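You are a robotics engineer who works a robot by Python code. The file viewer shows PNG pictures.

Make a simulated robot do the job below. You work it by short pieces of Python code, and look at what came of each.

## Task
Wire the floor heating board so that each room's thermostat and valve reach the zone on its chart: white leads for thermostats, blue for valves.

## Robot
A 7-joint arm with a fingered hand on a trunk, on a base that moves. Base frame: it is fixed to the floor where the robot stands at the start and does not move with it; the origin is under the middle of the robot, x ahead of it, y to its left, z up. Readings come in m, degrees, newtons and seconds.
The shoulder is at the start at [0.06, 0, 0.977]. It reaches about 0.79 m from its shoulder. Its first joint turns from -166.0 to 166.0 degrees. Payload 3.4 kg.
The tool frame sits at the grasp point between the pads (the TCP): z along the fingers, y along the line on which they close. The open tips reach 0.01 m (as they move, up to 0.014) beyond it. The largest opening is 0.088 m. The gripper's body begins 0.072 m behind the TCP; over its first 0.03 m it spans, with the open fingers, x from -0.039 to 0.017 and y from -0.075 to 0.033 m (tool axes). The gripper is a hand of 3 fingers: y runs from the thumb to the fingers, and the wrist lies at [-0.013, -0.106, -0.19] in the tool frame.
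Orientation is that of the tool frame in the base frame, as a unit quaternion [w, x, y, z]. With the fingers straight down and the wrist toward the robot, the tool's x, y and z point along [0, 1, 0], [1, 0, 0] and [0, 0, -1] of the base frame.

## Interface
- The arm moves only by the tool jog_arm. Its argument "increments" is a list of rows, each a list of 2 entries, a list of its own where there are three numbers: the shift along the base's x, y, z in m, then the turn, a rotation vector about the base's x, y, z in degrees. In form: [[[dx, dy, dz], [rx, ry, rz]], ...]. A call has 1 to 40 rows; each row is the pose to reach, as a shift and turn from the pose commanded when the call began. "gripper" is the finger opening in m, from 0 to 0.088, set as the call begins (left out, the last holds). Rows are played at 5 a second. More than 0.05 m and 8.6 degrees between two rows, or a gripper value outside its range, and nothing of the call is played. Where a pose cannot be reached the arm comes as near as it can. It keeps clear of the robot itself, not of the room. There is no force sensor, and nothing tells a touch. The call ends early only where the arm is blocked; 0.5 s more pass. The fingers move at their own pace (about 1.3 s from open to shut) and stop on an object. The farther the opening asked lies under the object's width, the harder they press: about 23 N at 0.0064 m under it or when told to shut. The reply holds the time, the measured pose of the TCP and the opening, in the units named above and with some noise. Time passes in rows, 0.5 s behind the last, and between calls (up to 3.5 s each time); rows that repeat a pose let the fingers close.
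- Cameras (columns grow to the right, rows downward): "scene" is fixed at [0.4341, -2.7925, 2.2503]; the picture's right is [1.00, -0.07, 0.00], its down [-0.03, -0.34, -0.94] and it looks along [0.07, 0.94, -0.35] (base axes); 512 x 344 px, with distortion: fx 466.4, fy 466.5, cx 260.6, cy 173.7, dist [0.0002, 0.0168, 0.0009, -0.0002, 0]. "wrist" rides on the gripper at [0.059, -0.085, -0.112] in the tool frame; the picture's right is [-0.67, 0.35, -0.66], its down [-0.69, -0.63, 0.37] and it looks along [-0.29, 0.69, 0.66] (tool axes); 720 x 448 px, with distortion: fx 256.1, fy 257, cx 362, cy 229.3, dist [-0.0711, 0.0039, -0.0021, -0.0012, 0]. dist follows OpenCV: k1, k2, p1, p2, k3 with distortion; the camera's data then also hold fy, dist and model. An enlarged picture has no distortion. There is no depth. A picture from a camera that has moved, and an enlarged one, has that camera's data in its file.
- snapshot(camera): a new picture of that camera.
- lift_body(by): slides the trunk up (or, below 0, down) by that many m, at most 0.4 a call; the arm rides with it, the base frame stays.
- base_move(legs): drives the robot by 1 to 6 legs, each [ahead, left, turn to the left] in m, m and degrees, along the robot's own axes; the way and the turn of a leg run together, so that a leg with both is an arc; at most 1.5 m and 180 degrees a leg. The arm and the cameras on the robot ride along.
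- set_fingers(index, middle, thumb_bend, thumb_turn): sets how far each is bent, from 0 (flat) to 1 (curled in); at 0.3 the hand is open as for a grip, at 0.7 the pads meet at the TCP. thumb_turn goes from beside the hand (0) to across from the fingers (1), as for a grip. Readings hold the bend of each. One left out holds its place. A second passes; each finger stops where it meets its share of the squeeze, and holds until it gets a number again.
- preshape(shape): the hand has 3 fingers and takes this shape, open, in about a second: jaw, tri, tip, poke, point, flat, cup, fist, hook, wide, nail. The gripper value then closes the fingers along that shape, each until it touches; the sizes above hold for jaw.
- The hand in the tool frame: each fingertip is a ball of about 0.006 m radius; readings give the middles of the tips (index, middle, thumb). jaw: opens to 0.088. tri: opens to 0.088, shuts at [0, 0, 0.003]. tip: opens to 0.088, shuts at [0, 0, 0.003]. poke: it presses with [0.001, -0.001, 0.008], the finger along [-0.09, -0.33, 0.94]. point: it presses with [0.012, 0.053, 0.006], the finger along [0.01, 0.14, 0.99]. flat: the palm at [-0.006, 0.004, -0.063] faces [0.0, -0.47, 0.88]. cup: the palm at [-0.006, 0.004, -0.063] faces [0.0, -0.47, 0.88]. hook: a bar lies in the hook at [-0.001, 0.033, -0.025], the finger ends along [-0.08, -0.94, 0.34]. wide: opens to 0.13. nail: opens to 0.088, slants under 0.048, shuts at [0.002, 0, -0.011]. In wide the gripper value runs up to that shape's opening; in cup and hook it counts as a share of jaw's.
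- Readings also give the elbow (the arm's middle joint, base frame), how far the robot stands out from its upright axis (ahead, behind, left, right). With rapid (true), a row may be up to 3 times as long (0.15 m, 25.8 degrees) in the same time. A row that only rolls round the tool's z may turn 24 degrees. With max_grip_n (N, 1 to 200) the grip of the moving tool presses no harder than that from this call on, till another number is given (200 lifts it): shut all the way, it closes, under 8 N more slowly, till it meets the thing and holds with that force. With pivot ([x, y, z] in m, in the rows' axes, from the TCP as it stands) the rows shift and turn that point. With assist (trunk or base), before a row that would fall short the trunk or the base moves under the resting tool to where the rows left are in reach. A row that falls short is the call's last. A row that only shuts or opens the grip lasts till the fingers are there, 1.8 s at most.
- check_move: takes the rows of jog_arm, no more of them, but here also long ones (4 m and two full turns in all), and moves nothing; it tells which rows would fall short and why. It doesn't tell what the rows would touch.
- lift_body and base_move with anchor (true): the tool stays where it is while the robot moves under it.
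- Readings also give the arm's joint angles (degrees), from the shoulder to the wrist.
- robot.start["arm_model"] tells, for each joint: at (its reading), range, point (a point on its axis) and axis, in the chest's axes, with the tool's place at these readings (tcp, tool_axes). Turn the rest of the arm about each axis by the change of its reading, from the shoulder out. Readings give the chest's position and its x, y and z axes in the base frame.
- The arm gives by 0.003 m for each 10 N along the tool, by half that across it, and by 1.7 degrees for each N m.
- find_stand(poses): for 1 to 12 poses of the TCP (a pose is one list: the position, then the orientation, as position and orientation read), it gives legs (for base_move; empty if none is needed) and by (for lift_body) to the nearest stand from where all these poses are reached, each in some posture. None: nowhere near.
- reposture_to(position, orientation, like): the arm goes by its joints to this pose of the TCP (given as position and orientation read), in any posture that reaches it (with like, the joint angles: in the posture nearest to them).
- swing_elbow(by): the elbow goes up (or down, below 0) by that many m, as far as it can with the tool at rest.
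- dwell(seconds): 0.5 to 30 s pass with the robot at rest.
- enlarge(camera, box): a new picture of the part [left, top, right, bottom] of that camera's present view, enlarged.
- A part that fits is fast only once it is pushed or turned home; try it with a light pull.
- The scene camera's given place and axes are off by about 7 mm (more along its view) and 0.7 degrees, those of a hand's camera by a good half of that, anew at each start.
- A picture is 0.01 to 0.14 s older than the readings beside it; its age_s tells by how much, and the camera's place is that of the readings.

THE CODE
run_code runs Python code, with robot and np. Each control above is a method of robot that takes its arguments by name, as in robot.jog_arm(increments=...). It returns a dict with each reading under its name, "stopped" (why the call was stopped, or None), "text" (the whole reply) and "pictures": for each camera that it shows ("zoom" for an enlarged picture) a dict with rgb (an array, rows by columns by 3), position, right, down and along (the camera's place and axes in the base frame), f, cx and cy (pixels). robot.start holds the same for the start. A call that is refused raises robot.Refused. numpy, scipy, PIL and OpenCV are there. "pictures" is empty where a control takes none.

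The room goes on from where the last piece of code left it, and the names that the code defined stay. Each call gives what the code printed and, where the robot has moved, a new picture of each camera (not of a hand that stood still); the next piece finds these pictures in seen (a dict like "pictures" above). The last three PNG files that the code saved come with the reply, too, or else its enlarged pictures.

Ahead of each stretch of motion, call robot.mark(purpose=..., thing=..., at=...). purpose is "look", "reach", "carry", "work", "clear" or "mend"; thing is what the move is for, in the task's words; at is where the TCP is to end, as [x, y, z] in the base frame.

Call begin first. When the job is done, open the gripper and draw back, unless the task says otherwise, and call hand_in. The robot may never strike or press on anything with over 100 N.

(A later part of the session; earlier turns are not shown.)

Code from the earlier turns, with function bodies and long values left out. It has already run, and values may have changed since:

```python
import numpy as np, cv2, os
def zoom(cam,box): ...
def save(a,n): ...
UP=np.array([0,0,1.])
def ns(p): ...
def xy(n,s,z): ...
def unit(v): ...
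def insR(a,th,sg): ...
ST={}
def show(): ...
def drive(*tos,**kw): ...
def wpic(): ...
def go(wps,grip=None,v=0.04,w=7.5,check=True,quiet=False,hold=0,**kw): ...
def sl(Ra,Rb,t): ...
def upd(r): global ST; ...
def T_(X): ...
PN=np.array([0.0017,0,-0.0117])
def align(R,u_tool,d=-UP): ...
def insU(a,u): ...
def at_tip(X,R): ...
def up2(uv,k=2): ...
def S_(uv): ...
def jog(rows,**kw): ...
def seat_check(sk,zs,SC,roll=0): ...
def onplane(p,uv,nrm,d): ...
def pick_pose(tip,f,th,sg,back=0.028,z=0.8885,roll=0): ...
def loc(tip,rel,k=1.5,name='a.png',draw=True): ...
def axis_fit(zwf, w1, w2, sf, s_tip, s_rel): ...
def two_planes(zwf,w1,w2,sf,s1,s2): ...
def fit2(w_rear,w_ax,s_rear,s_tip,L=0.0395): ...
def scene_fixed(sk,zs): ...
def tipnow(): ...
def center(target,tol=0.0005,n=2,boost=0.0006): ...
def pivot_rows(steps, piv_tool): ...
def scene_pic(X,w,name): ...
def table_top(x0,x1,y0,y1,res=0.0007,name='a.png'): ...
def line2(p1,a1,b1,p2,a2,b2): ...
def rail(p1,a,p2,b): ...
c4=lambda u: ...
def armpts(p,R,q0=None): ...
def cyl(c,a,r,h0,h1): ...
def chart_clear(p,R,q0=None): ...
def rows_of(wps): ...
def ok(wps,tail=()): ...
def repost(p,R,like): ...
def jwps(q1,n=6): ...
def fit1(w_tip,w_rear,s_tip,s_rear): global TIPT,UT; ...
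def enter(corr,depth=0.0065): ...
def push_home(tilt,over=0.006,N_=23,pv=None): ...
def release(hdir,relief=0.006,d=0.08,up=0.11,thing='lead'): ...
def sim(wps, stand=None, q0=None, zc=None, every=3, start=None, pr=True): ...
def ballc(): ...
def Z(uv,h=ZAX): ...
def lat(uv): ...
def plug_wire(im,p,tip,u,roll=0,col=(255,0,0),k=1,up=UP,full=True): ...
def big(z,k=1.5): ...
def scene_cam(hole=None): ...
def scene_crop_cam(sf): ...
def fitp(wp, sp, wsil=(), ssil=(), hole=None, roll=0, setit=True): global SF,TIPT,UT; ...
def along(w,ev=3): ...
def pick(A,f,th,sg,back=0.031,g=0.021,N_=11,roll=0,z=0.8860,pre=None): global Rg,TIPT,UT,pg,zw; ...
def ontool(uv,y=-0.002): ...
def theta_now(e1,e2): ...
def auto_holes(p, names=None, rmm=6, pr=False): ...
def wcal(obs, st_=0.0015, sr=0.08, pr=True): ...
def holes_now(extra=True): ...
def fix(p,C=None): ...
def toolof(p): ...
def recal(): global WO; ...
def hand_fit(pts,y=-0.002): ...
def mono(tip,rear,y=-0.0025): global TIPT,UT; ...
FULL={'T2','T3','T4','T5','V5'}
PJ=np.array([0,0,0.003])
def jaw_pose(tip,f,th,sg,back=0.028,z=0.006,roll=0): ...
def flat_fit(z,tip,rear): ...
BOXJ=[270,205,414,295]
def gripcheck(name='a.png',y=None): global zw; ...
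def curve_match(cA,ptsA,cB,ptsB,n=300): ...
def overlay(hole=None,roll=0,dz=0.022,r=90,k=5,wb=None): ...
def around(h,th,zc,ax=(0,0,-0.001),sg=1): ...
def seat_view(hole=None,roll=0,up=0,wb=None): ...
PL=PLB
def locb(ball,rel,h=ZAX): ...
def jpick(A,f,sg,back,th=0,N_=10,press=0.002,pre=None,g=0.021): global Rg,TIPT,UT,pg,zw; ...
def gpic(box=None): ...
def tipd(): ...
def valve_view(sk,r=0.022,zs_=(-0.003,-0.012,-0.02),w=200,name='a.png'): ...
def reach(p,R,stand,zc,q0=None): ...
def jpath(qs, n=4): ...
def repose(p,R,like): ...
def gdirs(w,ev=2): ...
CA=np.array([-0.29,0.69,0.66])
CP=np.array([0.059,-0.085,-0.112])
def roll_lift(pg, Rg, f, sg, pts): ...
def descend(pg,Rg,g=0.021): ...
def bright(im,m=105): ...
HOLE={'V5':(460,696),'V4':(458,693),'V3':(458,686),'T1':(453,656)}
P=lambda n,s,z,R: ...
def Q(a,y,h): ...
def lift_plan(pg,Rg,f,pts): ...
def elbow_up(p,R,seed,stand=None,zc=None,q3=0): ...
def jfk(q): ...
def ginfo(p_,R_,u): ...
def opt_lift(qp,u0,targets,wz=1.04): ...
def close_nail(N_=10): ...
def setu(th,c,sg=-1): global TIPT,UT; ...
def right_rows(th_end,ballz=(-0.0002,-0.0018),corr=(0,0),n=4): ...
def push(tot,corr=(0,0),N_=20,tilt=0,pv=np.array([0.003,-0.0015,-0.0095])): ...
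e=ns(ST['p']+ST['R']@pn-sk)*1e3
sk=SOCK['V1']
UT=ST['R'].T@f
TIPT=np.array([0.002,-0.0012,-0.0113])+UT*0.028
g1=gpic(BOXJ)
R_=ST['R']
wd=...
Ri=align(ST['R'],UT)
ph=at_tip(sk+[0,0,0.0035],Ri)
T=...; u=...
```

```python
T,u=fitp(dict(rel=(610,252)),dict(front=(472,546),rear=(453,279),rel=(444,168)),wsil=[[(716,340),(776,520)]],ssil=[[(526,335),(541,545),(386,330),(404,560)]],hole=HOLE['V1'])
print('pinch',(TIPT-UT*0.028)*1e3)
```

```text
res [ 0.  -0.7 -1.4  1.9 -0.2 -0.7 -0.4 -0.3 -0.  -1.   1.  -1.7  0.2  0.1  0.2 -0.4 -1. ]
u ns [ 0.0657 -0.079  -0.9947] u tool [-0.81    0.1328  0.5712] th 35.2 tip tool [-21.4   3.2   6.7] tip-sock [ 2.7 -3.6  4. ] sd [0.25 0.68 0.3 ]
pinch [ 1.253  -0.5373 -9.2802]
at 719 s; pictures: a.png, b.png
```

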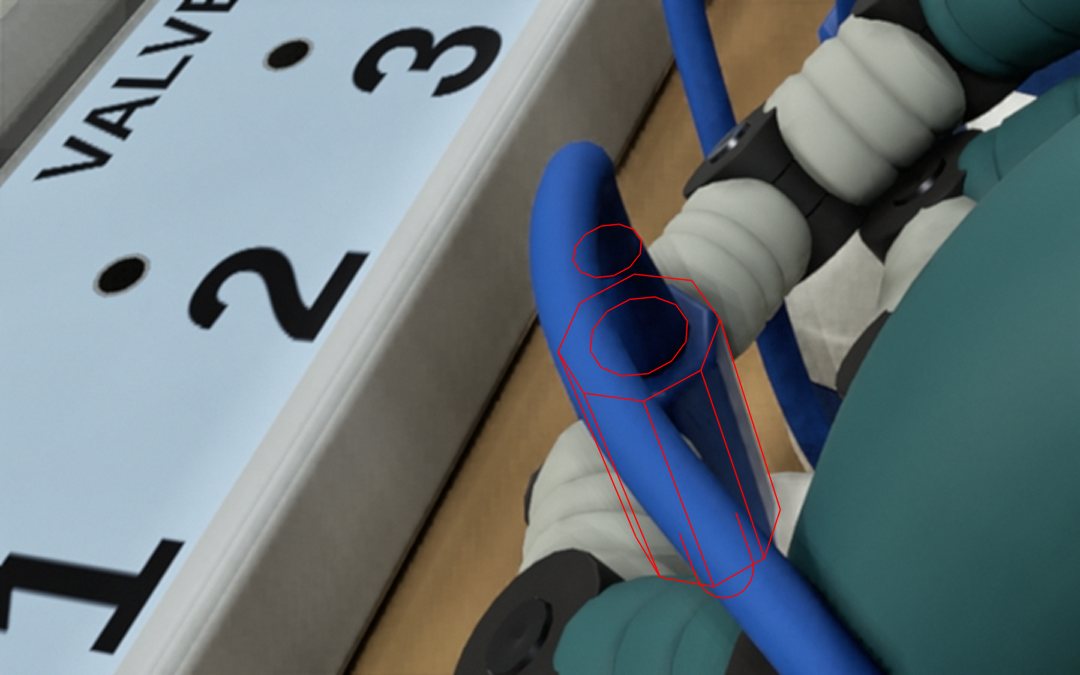

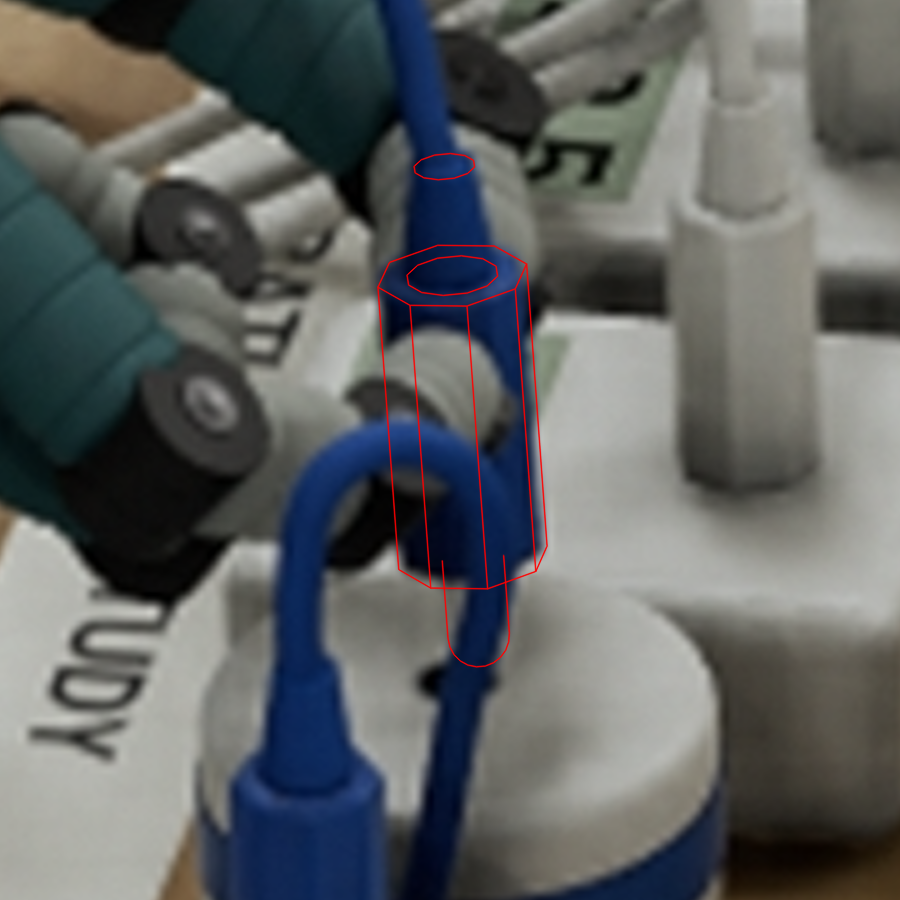

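```python
UT=unit(UT-[0,0.015,0]);TIPT=TIPT-[0,0.0004,0]
Ri=align(ST['R'],UT);ph=at_tip(sk+[0,0,0.002],Ri)
go([(ph,Ri)],v=0.004,w=3)
recal();overlay(hole=HOLE['V1'],wb=BOXJ)
```

```text
t 724.0 stop None tcp ns [ 0.5571 -0.4553  0.9611] gap 0.0069 q [19.9, 51.3, 36.6, 86.1, 72.5, -55.6, 6.8] elbow [ 0.15 -0.47  1.23] base [-0.123 -0.412] 0.4
  tips [[0.0028, 0.0097, -0.0102], [-0.0075, -0.0023, -0.048], [0.0022, -0.012, -0.0116]] bend [0.74, 1.0, 0.5, 1.0] out [0.685, 0.275, 0.27, 0.279]
  err mm [ 0.9 -0.7 -0.3] deg [0.12 0.08 0.05] rows 4
wcal ['ZV1', 'ZV2', 'ZV3', 'ZT4', 'ZV4', 'ZV5', 'ZT5'] shift [-0.17  0.38  0.77] sd [0.2  0.16 0.23] rot [-0.03  0.    0.01] rms mm 0.02
WO [ 0.7  -0.45  0.31] 7
sock in wrist pic [738.629 604.22 ] in scene pic [454.4474 679.6329]
tip-sock [ 0.6 -0.2  2.5] u [-0.0022  0.0024 -1.    ]
at 724 s; pictures: scene, wrist, a.png, b.png
```

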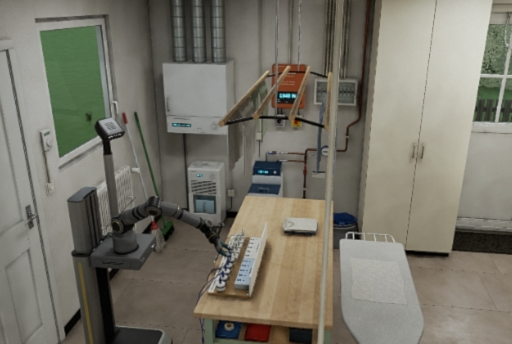

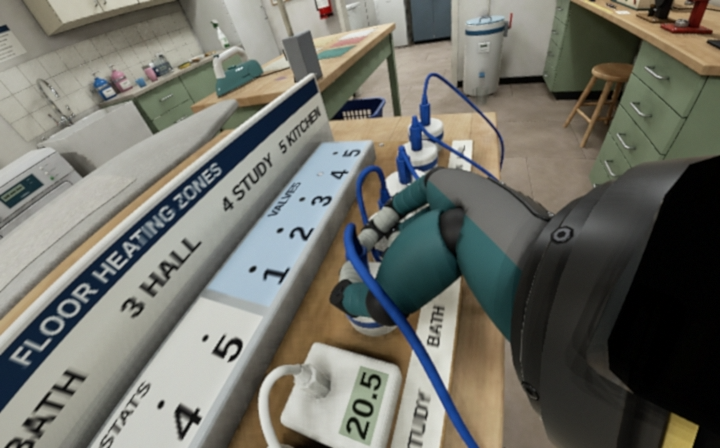

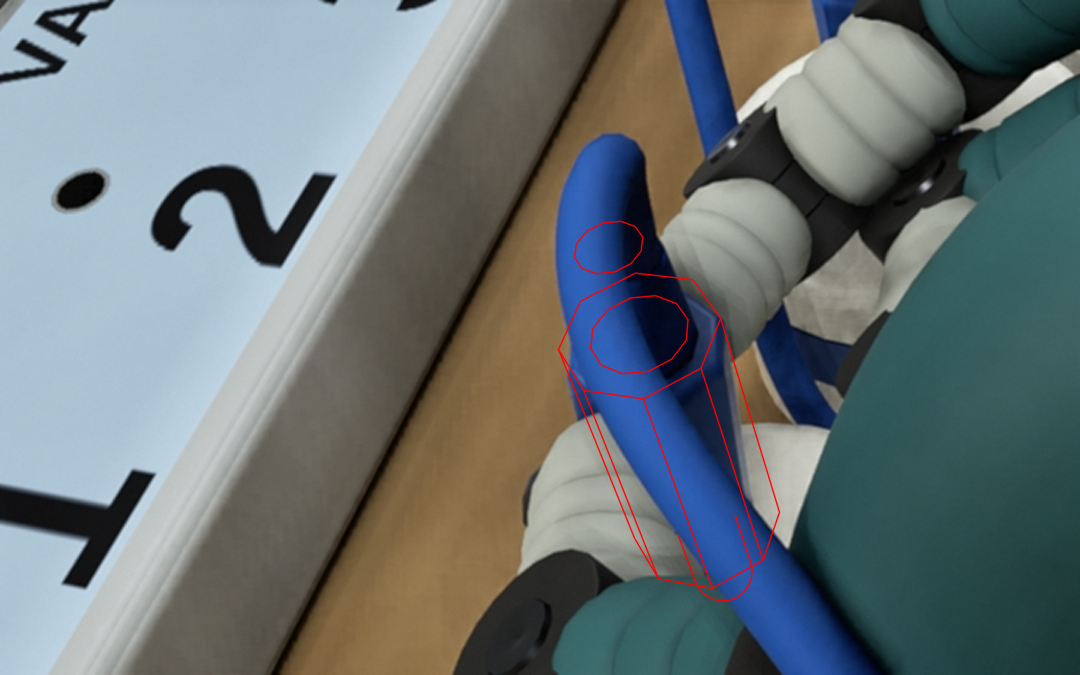

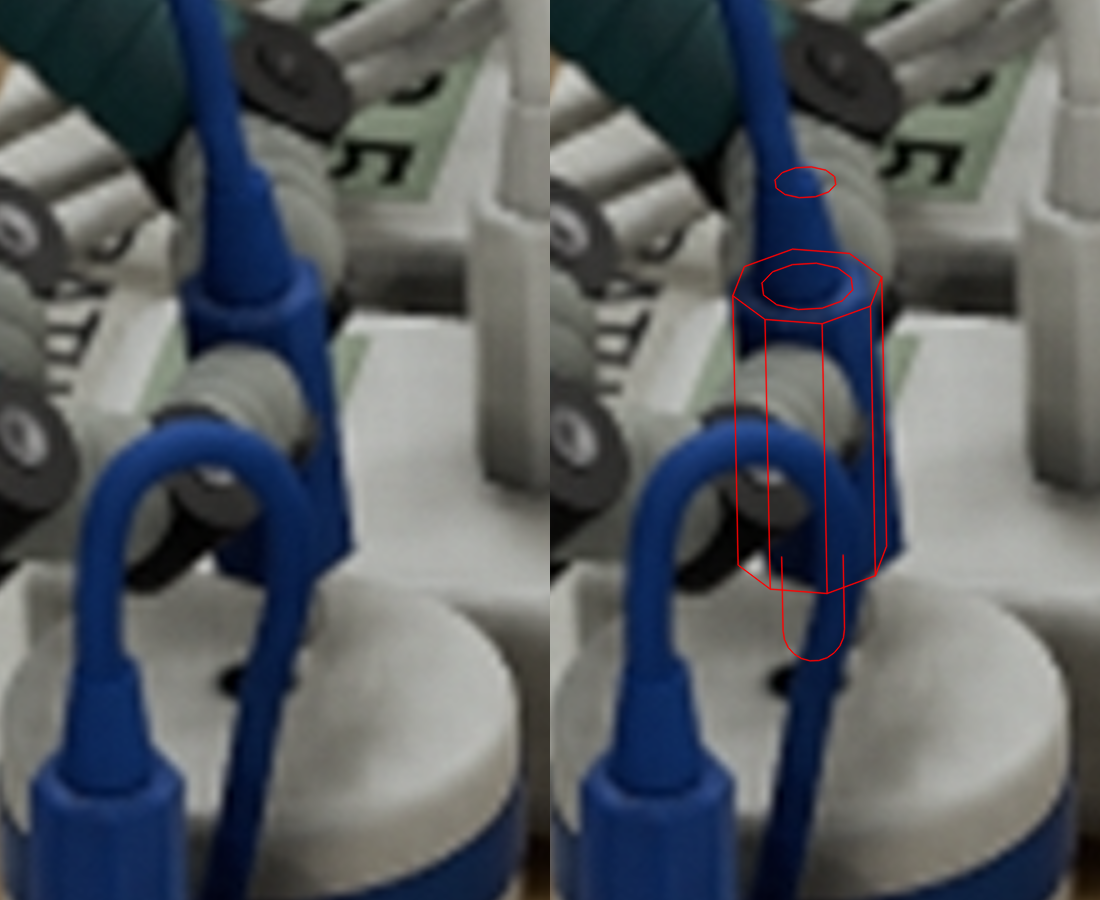

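```python
T,u=fitp({},dict(front=(486,549),rear=(451,287),rel=(440,181)),wsil=[[(727,336),(748,488),(566,366),(580,420)]],ssil=[[(527,340),(553,540),(388,335),(415,563)]],hole=HOLE['V1'])
print('pinch',(TIPT-UT*0.028)*1e3,'ball',ns(T-u*PL['rp']-sk)*1e3)
```

```text
res [ 0.  -0.4 -0.6 -0.2  0.1  0.6 -0.9  0.7 -0.7  0.5 -0.5  0.3 -0.5 -0.  -0.3  0.9 -1. ]
u ns [ 0.0803  0.0562 -0.9952] u tool [-0.7658  0.0628  0.64  ] th 39.9 tip tool [-20.4   0.4   8.9] tip-sock [2.9 2.2 2.4] sd [0.28 0.78 0.4 ]
pinch [ 1.0229 -1.3653 -9.0679] ball [2.7397 2.0413 4.9455]
at 724 s; pictures: a.png, b.png
```

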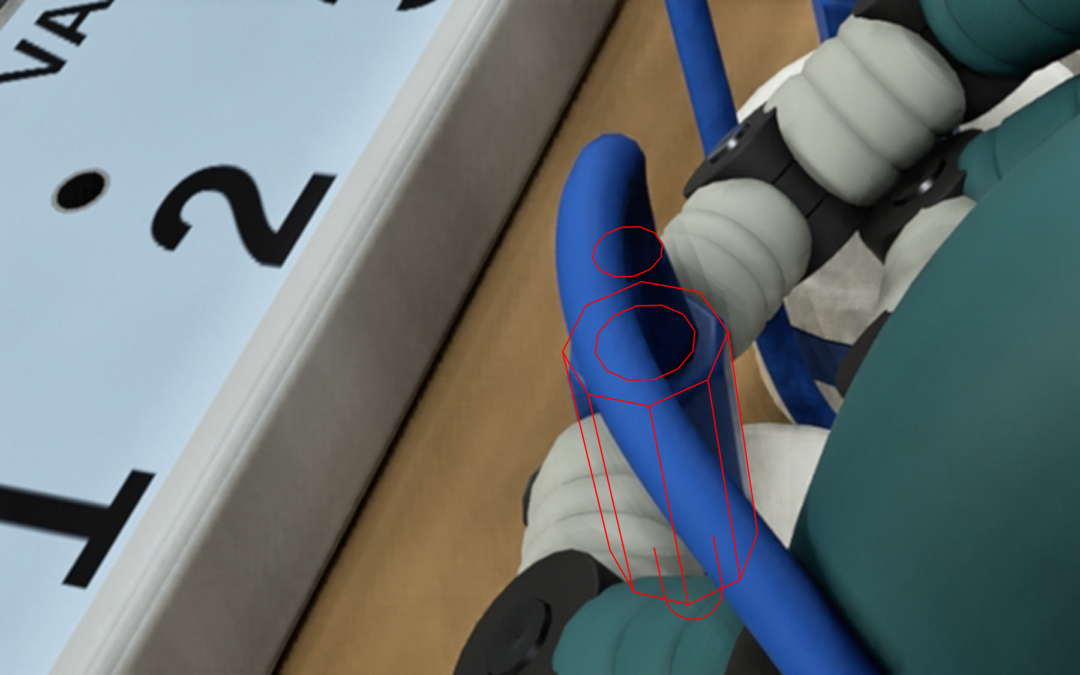

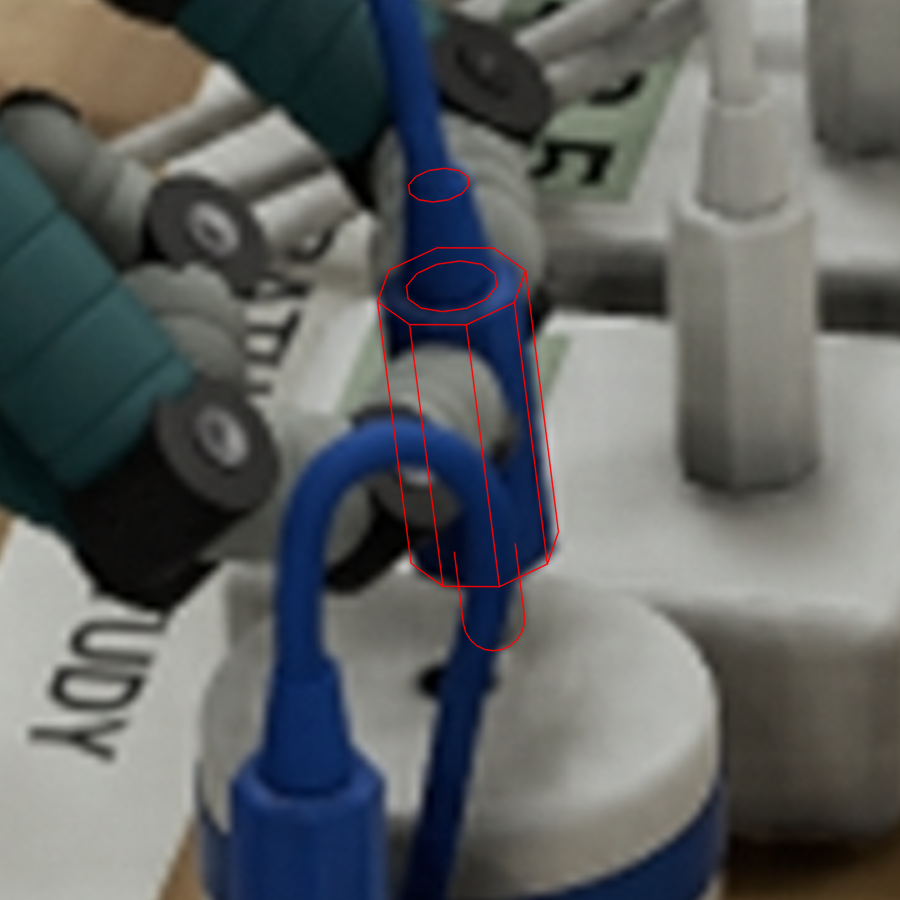

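```python
robot.mark(purpose='work',thing='blue plug into valve 1 (BATH) socket',at=(ST['p']-[0,0,0.013]).tolist())
pts=[(-3.2,-1.8,-0.5),(-3.2,-1.8,-2.5),(-3.0,-1.7,-5.0),(-1.8,-1.2,-6.2),(-0.5,-0.7,-7.5)]
upd(robot.jog_arm(increments=[[(xy(*p_)*1e-3).tolist(),[0,0,0]] for p_ in pts]));show()
c=TIPT-UT*0.028;UT=ST['R'].T@(-UP);TIPT=c+UT*0.028
recal();overlay(hole=HOLE['V1'],wb=BOXJ)
```

```text
t 725.8 stop None tcp ns [ 0.5551 -0.4567  0.9555] gap 0.0071 q [19.9, 51.9, 36.1, 86.5, 71.6, -55.5, 8.0] elbow [ 0.15 -0.47  1.23] base [-0.123 -0.412] 0.4
  tips [[0.0029, 0.0081, -0.0097], [-0.0071, -0.0019, -0.0488], [0.0017, -0.0122, -0.0128]] bend [0.74, 1.0, 0.5, 1.0] out [0.684, 0.275, 0.27, 0.279]
wcal ['ZV1', 'ZV2', 'ZV3', 'ZT4', 'ZV4', 'ZV5', 'ZT5'] shift [ 0.13  0.6  -0.58] sd [0.2  0.16 0.23] rot [ 0.05 -0.01 -0.03] rms mm 0.02
WO [ 0.83  0.15 -0.27] 7
sock in wrist pic [701.4673 573.3015] in scene pic [454.4474 679.6329]
tip-sock [-1.  -0.9 -4.8] u [-0.     -0.0001 -1.    ]
at 726 s; pictures: scene, wrist, a.png, b.png
```

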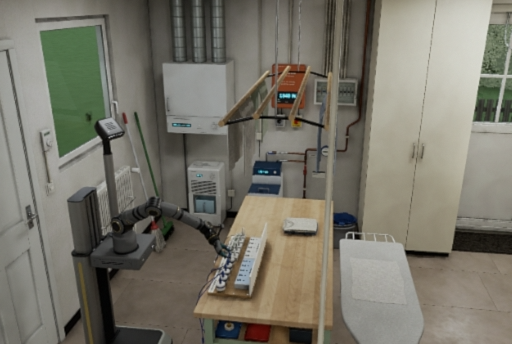

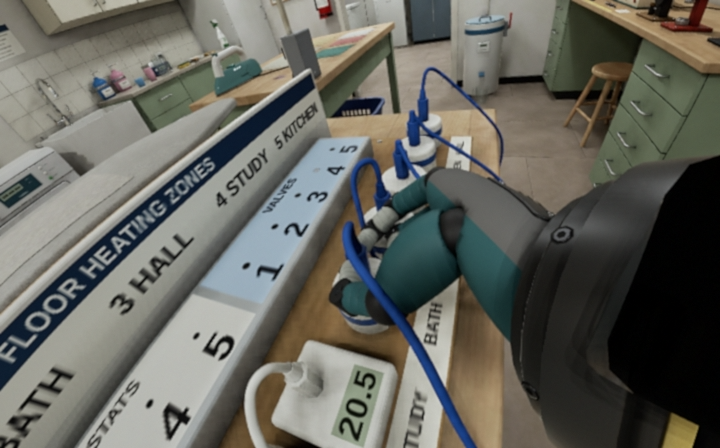

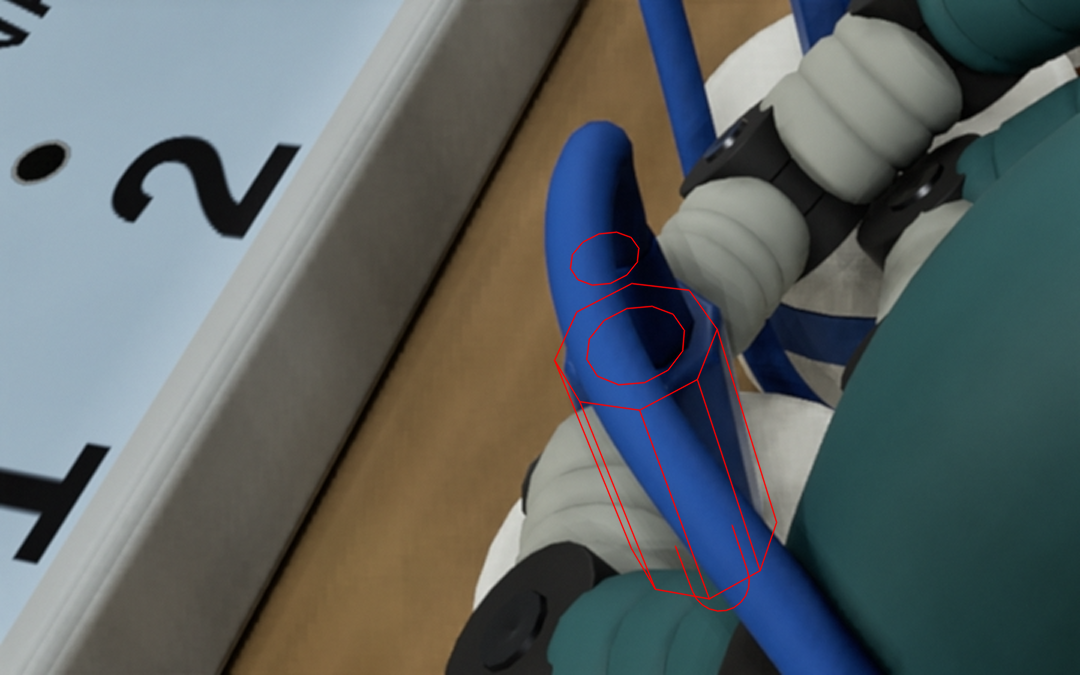

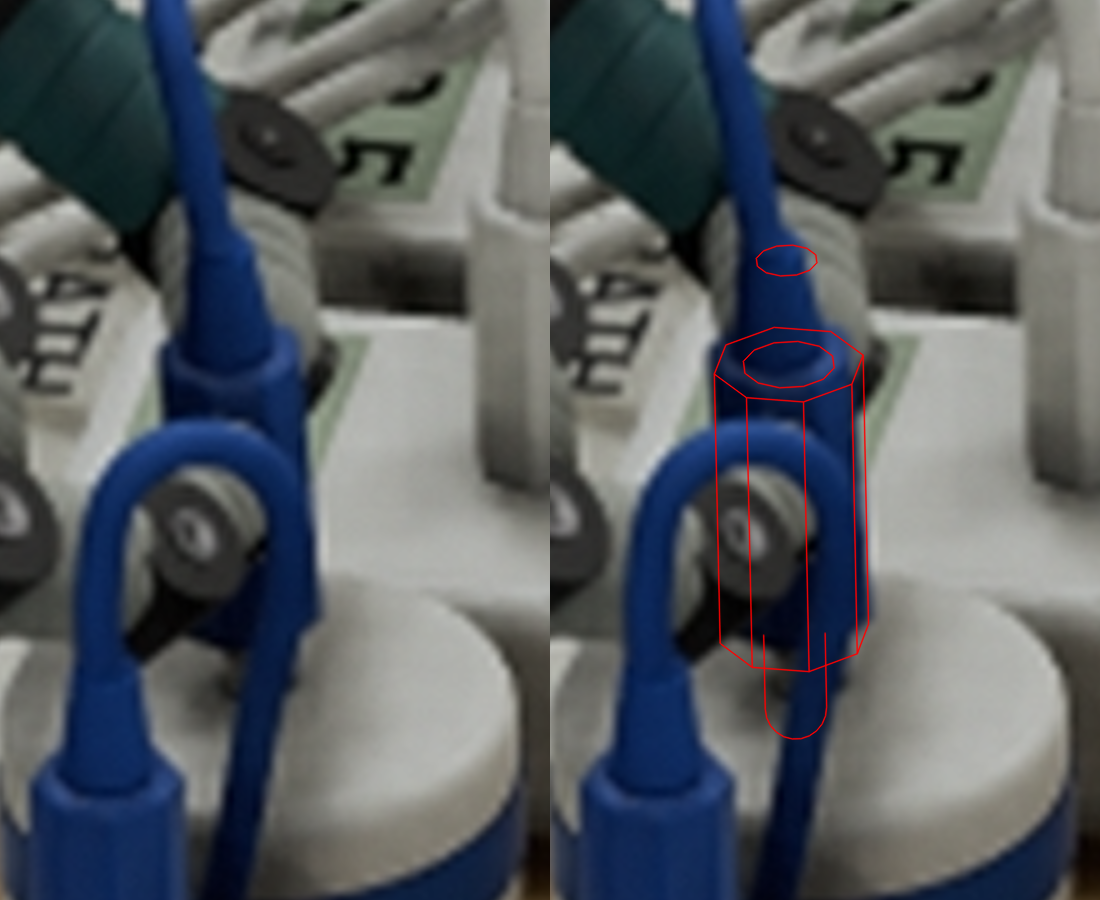

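```python
push(0.0125,(2.4,1.6))
recal();seat_view(hole=HOLE['V1'],wb=BOXJ);print('pinch',ns(ST['p']+ST['R']@c-sk)*1e3)
```

```text
t 727.2 stop None tcp ns [ 0.5597 -0.4555  0.9479] gap 0.0072 q [19.0, 53.6, 35.4, 85.1, 70.7, -55.5, 8.7] elbow [ 0.16 -0.47  1.22] base [-0.123 -0.412] 0.4
  tips [[0.0029, 0.0081, -0.0097], [-0.0071, -0.0019, -0.0488], [0.0017, -0.0108, -0.0127]] bend [0.74, 1.0, 0.5, 1.0] out [0.687, 0.275, 0.27, 0.279]
moved [ 4.4  0.8 -6.9]
wcal ['ZV1', 'ZV2', 'ZV3', 'ZT4', 'ZV4', 'ZV5', 'ZT5'] shift [-0.95  0.24 -0.85] sd [0.2  0.16 0.22] rot [-0.    0.01 -0.01] rms mm 0.02
WO [-0.12  0.39 -1.12] 7
sock in wrist pic [723.6777 518.0399] in scene pic [454.4474 679.6329]
pinch [ 2.3509  0.2376 15.3114]
at 727 s; pictures: scene, wrist, a.png, b.png
```

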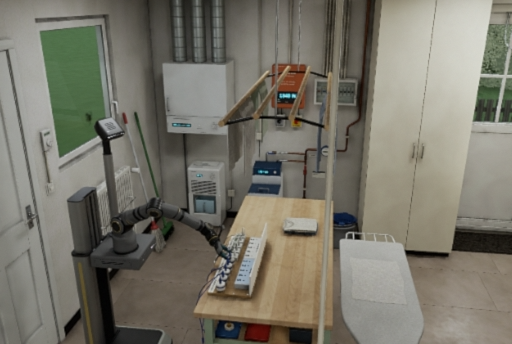

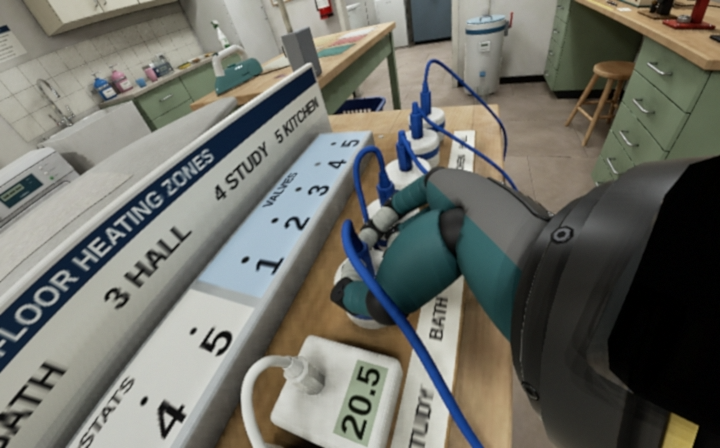

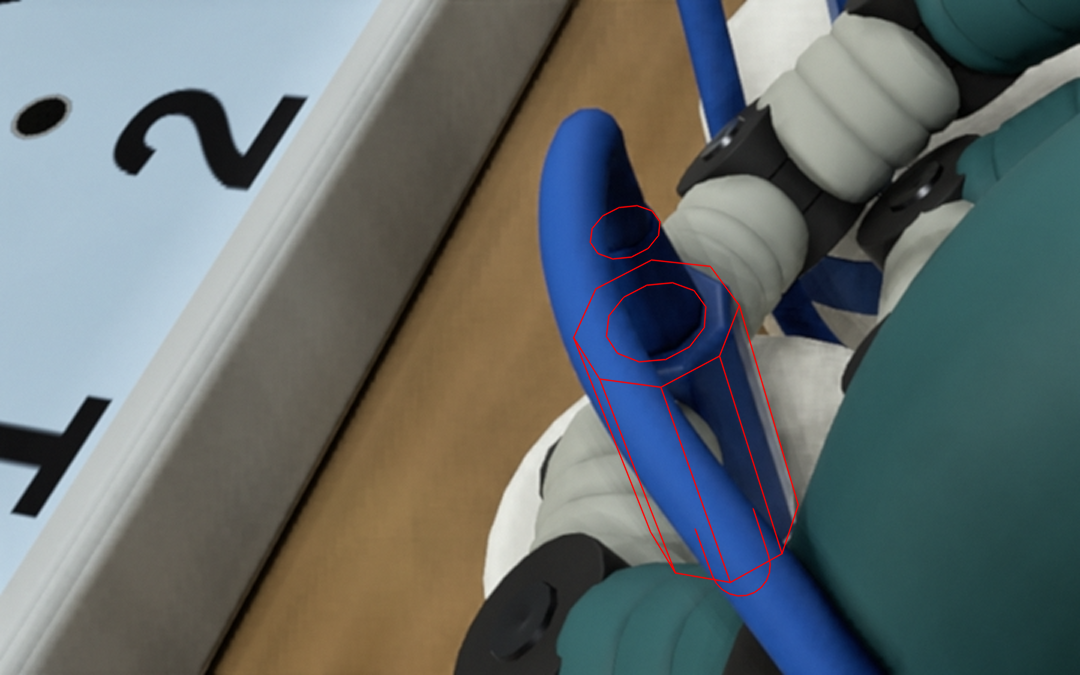

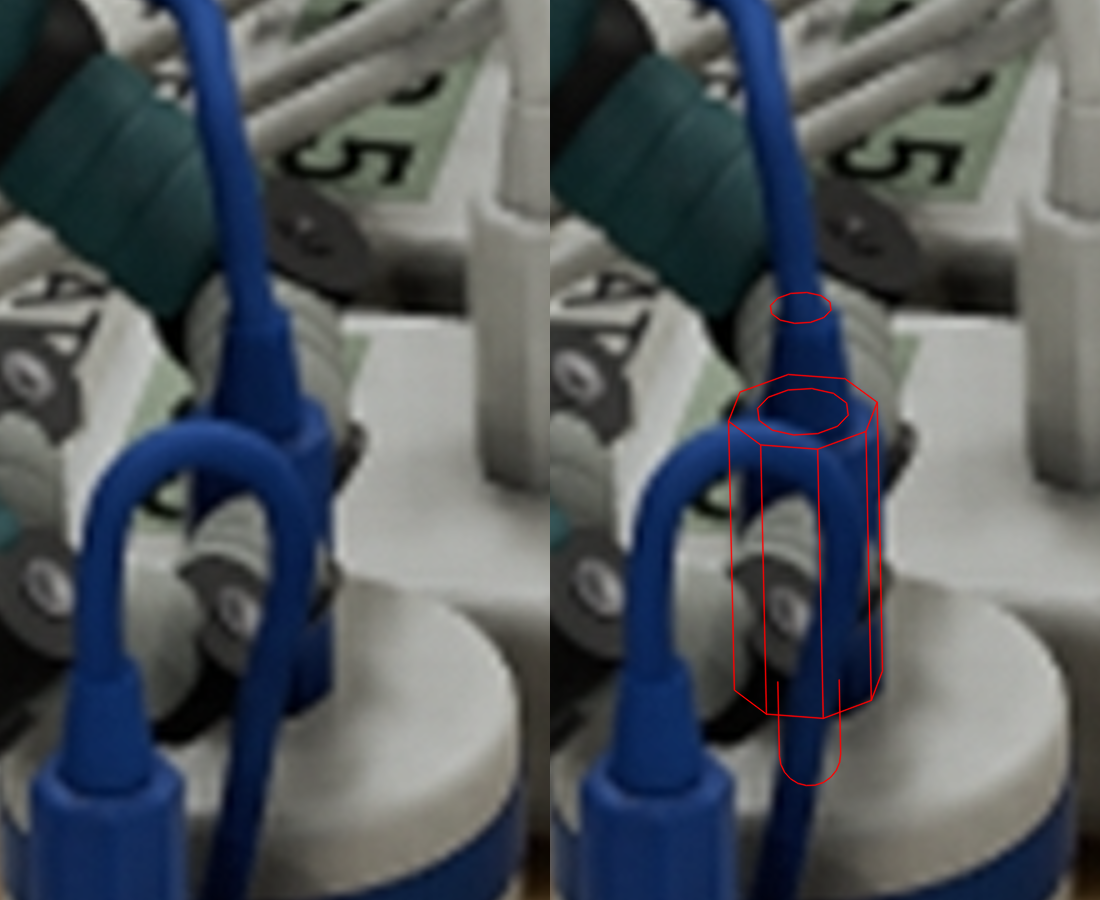

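```python
R0_=ST['R'].copy();p0=ST['p'].copy()
robot.mark(purpose='clear',thing='blue lead at valve 1',at=xy(0.42,-0.52,1.04).tolist())
upd(robot.jog_arm(increments=[[[0,0,0.0035],[0,0,0]],[[0,0,0.005],[0,0,0]]],gripper=0.022))
Rn=insR(-10,62,-1)
go([(ST['p']+xy(-0.026,0,0.012),R0_),(p0+xy(-0.065,-0.015,0.05),sl(R0_,Rn,0.15)),(xy(0.41,-0.52,1.03),sl(R0_,Rn,0.7)),(xy(0.37,-0.55,0.99),Rn)],v=0.035)
FULL.add('V1');seat_view(hole=HOLE['V1'],wb=BOXJ)
save(cv2.resize(ST['w']['rgb'],None,fx=1.5,fy=1.5,interpolation=cv2.INTER_CUBIC),'a.png')
zs=zoom('scene',[150,250,290,344]);save(cv2.resize(zs['rgb'],None,fx=2,fy=2,interpolation=cv2.INTER_CUBIC),'c.png')
```

```text
t 731.2 stop None tcp ns [ 0.369  -0.5507  0.9919] gap 0.0226 q [49.9, 11.5, 42.1, 124.7, 99.7, -33.8, -34.6] elbow [ 0.   -0.45  1.34] base [-0.123 -0.412] 0.4
  tips [[0.0018, 0.0167, -0.0098], [-0.0077, -0.003, -0.0401], [0.0006, -0.0175, -0.0105]] bend [0.71, 0.93, 0.5, 1.0] out [0.502, 0.275, 0.27, 0.279]
  err mm [-1.  -0.7  1.9] deg [ 0.11 -0.24 -0.16] rows 10
sock in wrist pic [-1842.8707   321.0651] in scene pic [454.4474 679.6329]
at 733 s; pictures: scene, wrist, b.png, a.png, c.png
```

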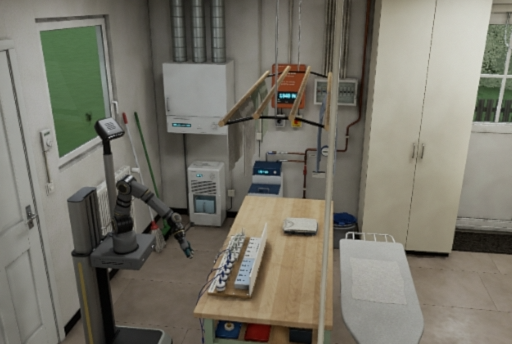

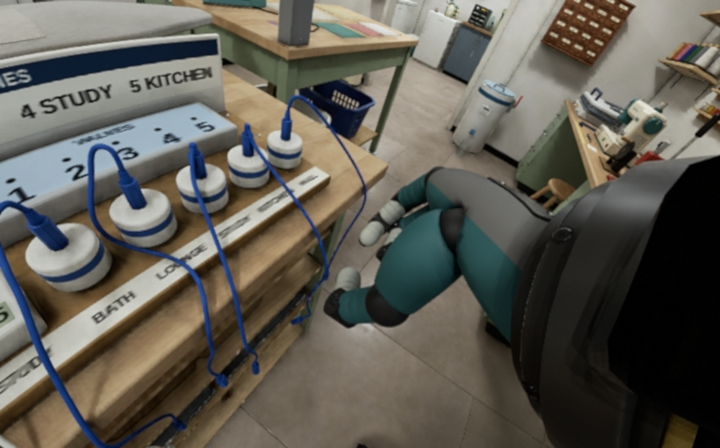

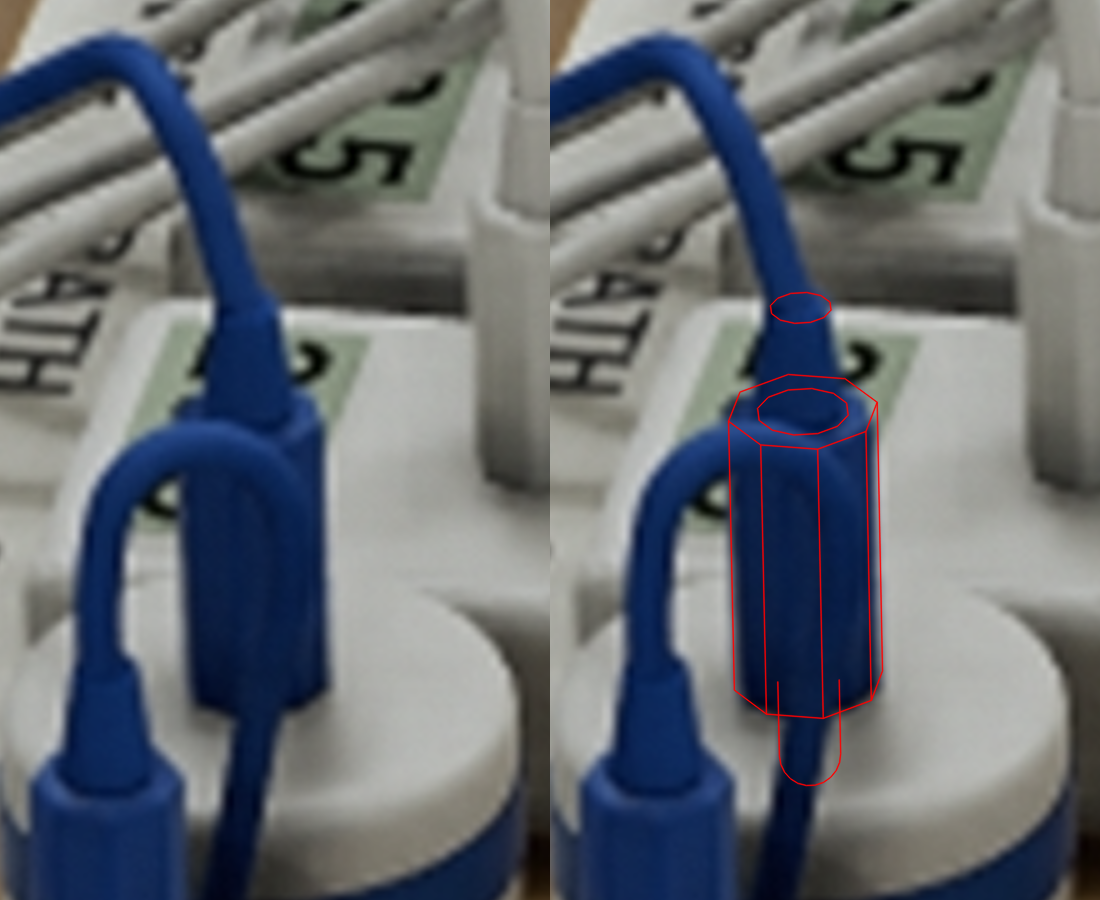

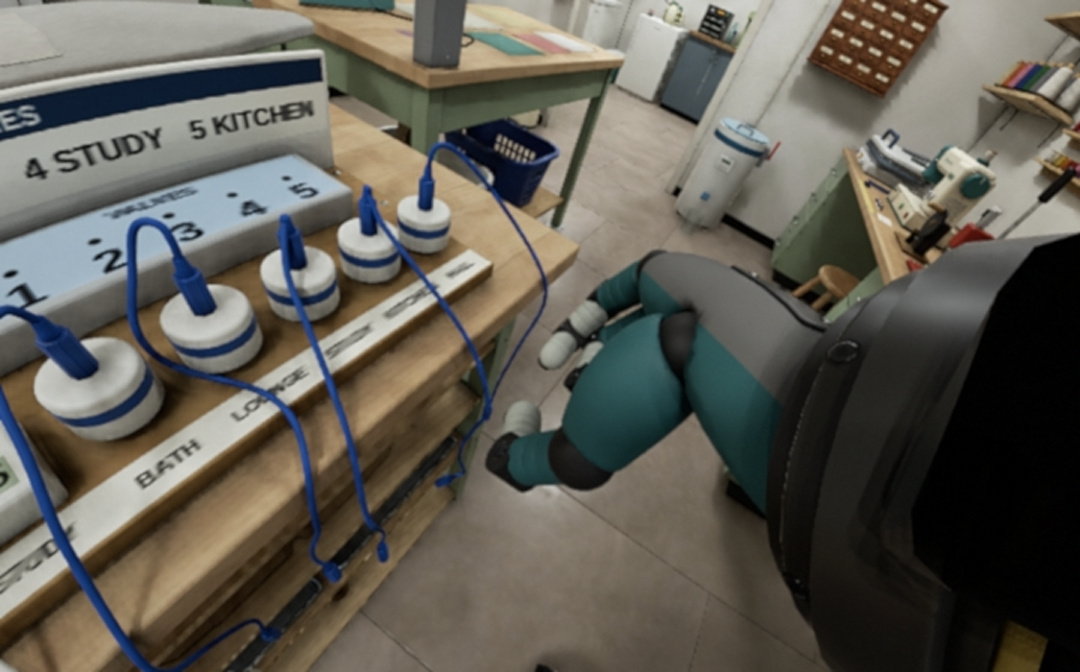

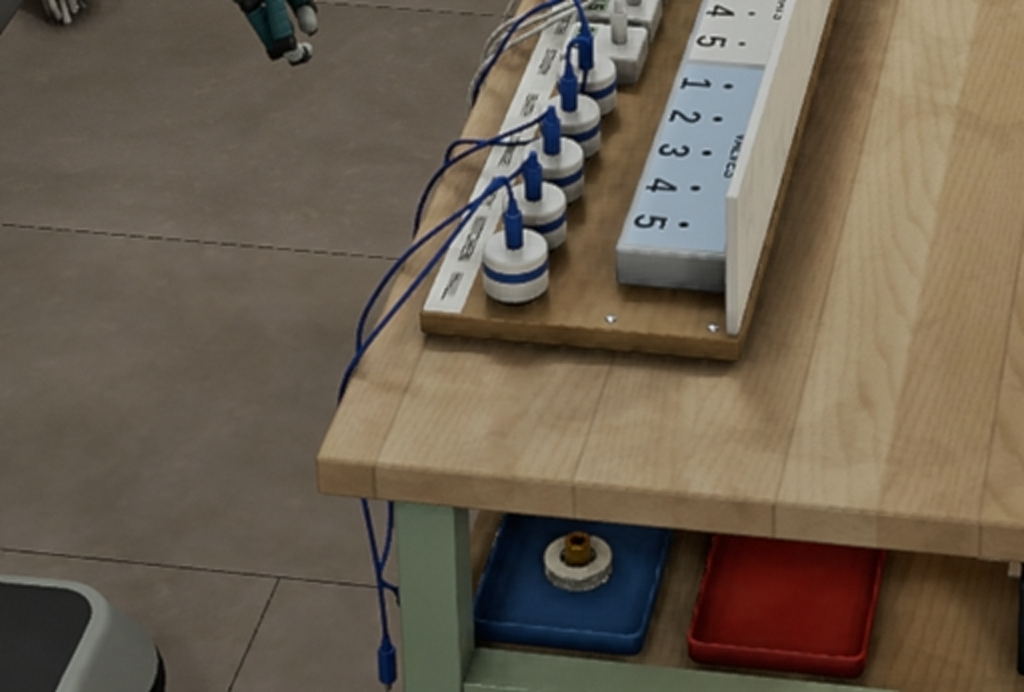

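```python
import inspect
print(PN,PJ,CA,CP)
WO=np.zeros(3)
sc=robot.snapshot(camera='scene')['pictures']['scene'];w=wpic()
save(big(w,2),'a.png');save(big(sc,2),'b.png')
s=scene_pic(xy(0.5,-0.48,0.80),130,'c.png')
```

```text
[ 0.0017  0.     -0.0117] [0.    0.    0.003] [-0.29  0.69  0.66] [ 0.059 -0.085 -0.112]
at 735 s; pictures: a.png, b.png, c.png
```

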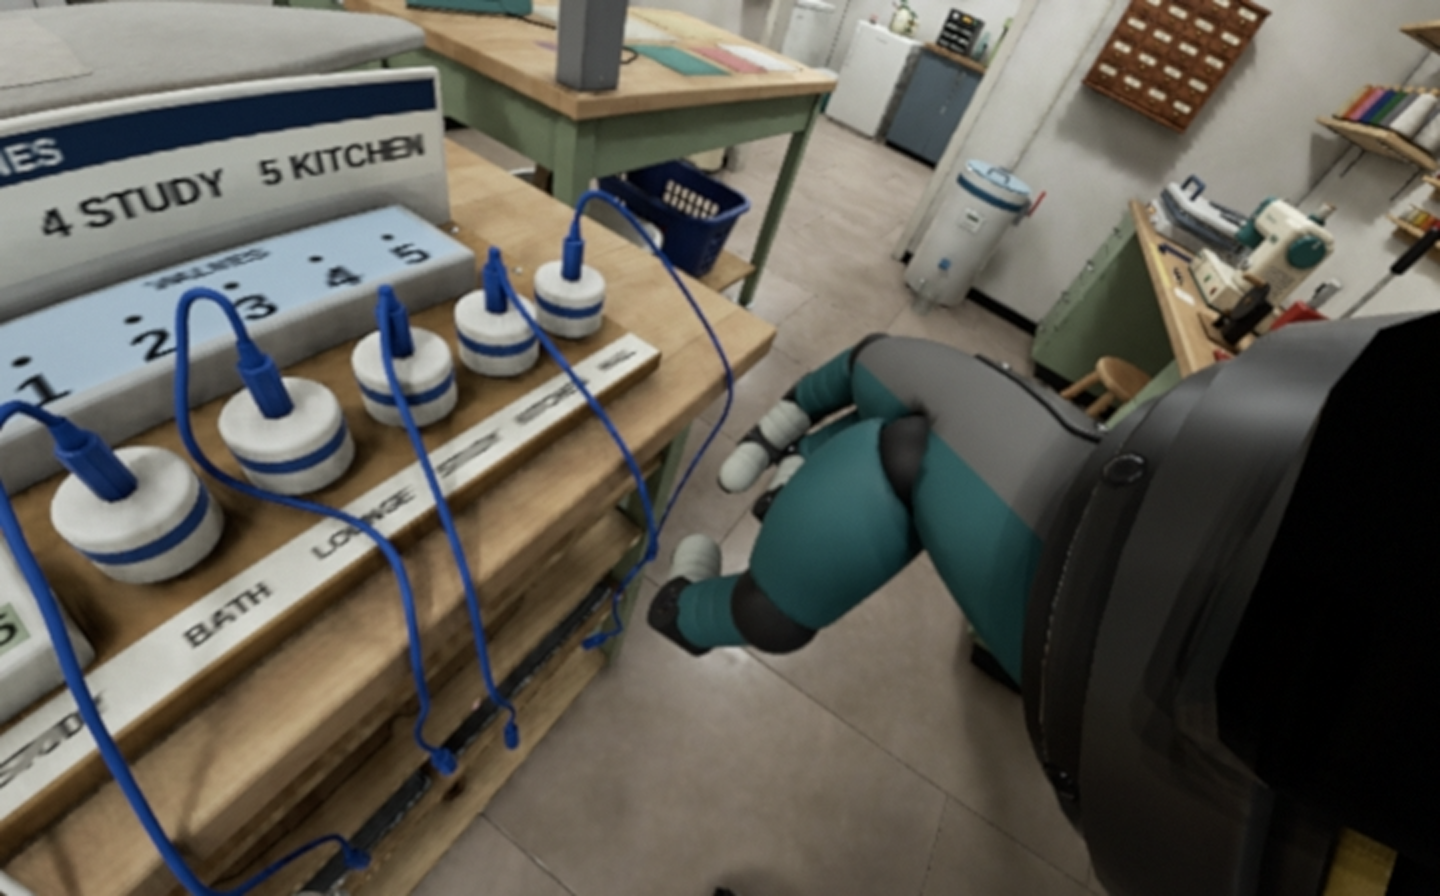

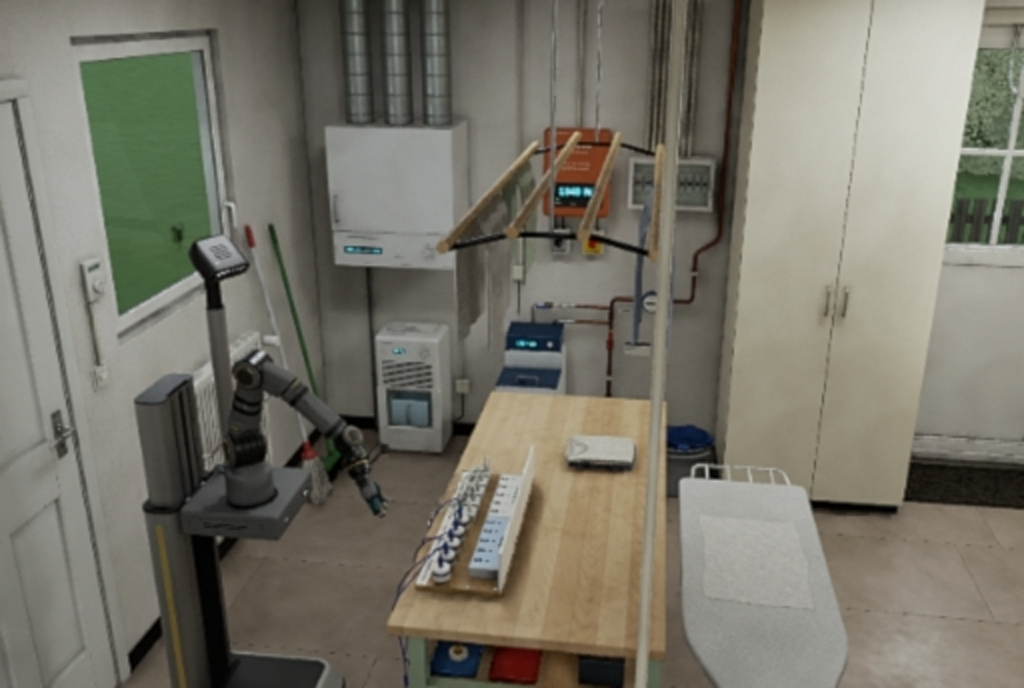

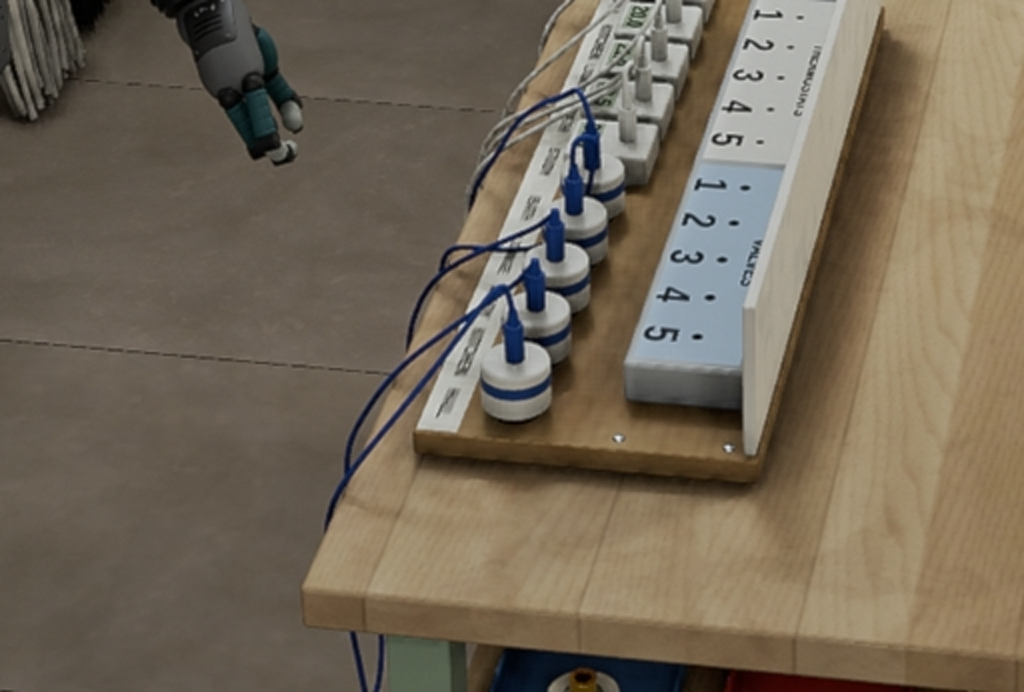

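```python
z1=zoom('scene',[170,298,238,344]);save(big(z1,2),'a.png')
z2=zoom('wrist',[240,250,384,340]);save(bright(big(z2,1.5)) if False else np.clip(big(z2,1.5)*1.5,0,255).astype(np.uint8),'b.png')
z3=zoom('wrist',[140,330,320,442]);save(np.clip(big(z3,1.5)*1.5,0,255).astype(np.uint8),'c.png')
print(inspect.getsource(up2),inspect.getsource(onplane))
print(z1['rgb'].shape,z2['rgb'].shape)
```

```text
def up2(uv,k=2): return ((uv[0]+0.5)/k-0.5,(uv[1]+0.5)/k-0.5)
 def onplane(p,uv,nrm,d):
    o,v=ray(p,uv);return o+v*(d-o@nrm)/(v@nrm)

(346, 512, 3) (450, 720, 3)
at 735 s; pictures: a.png, b.png, c.png
```

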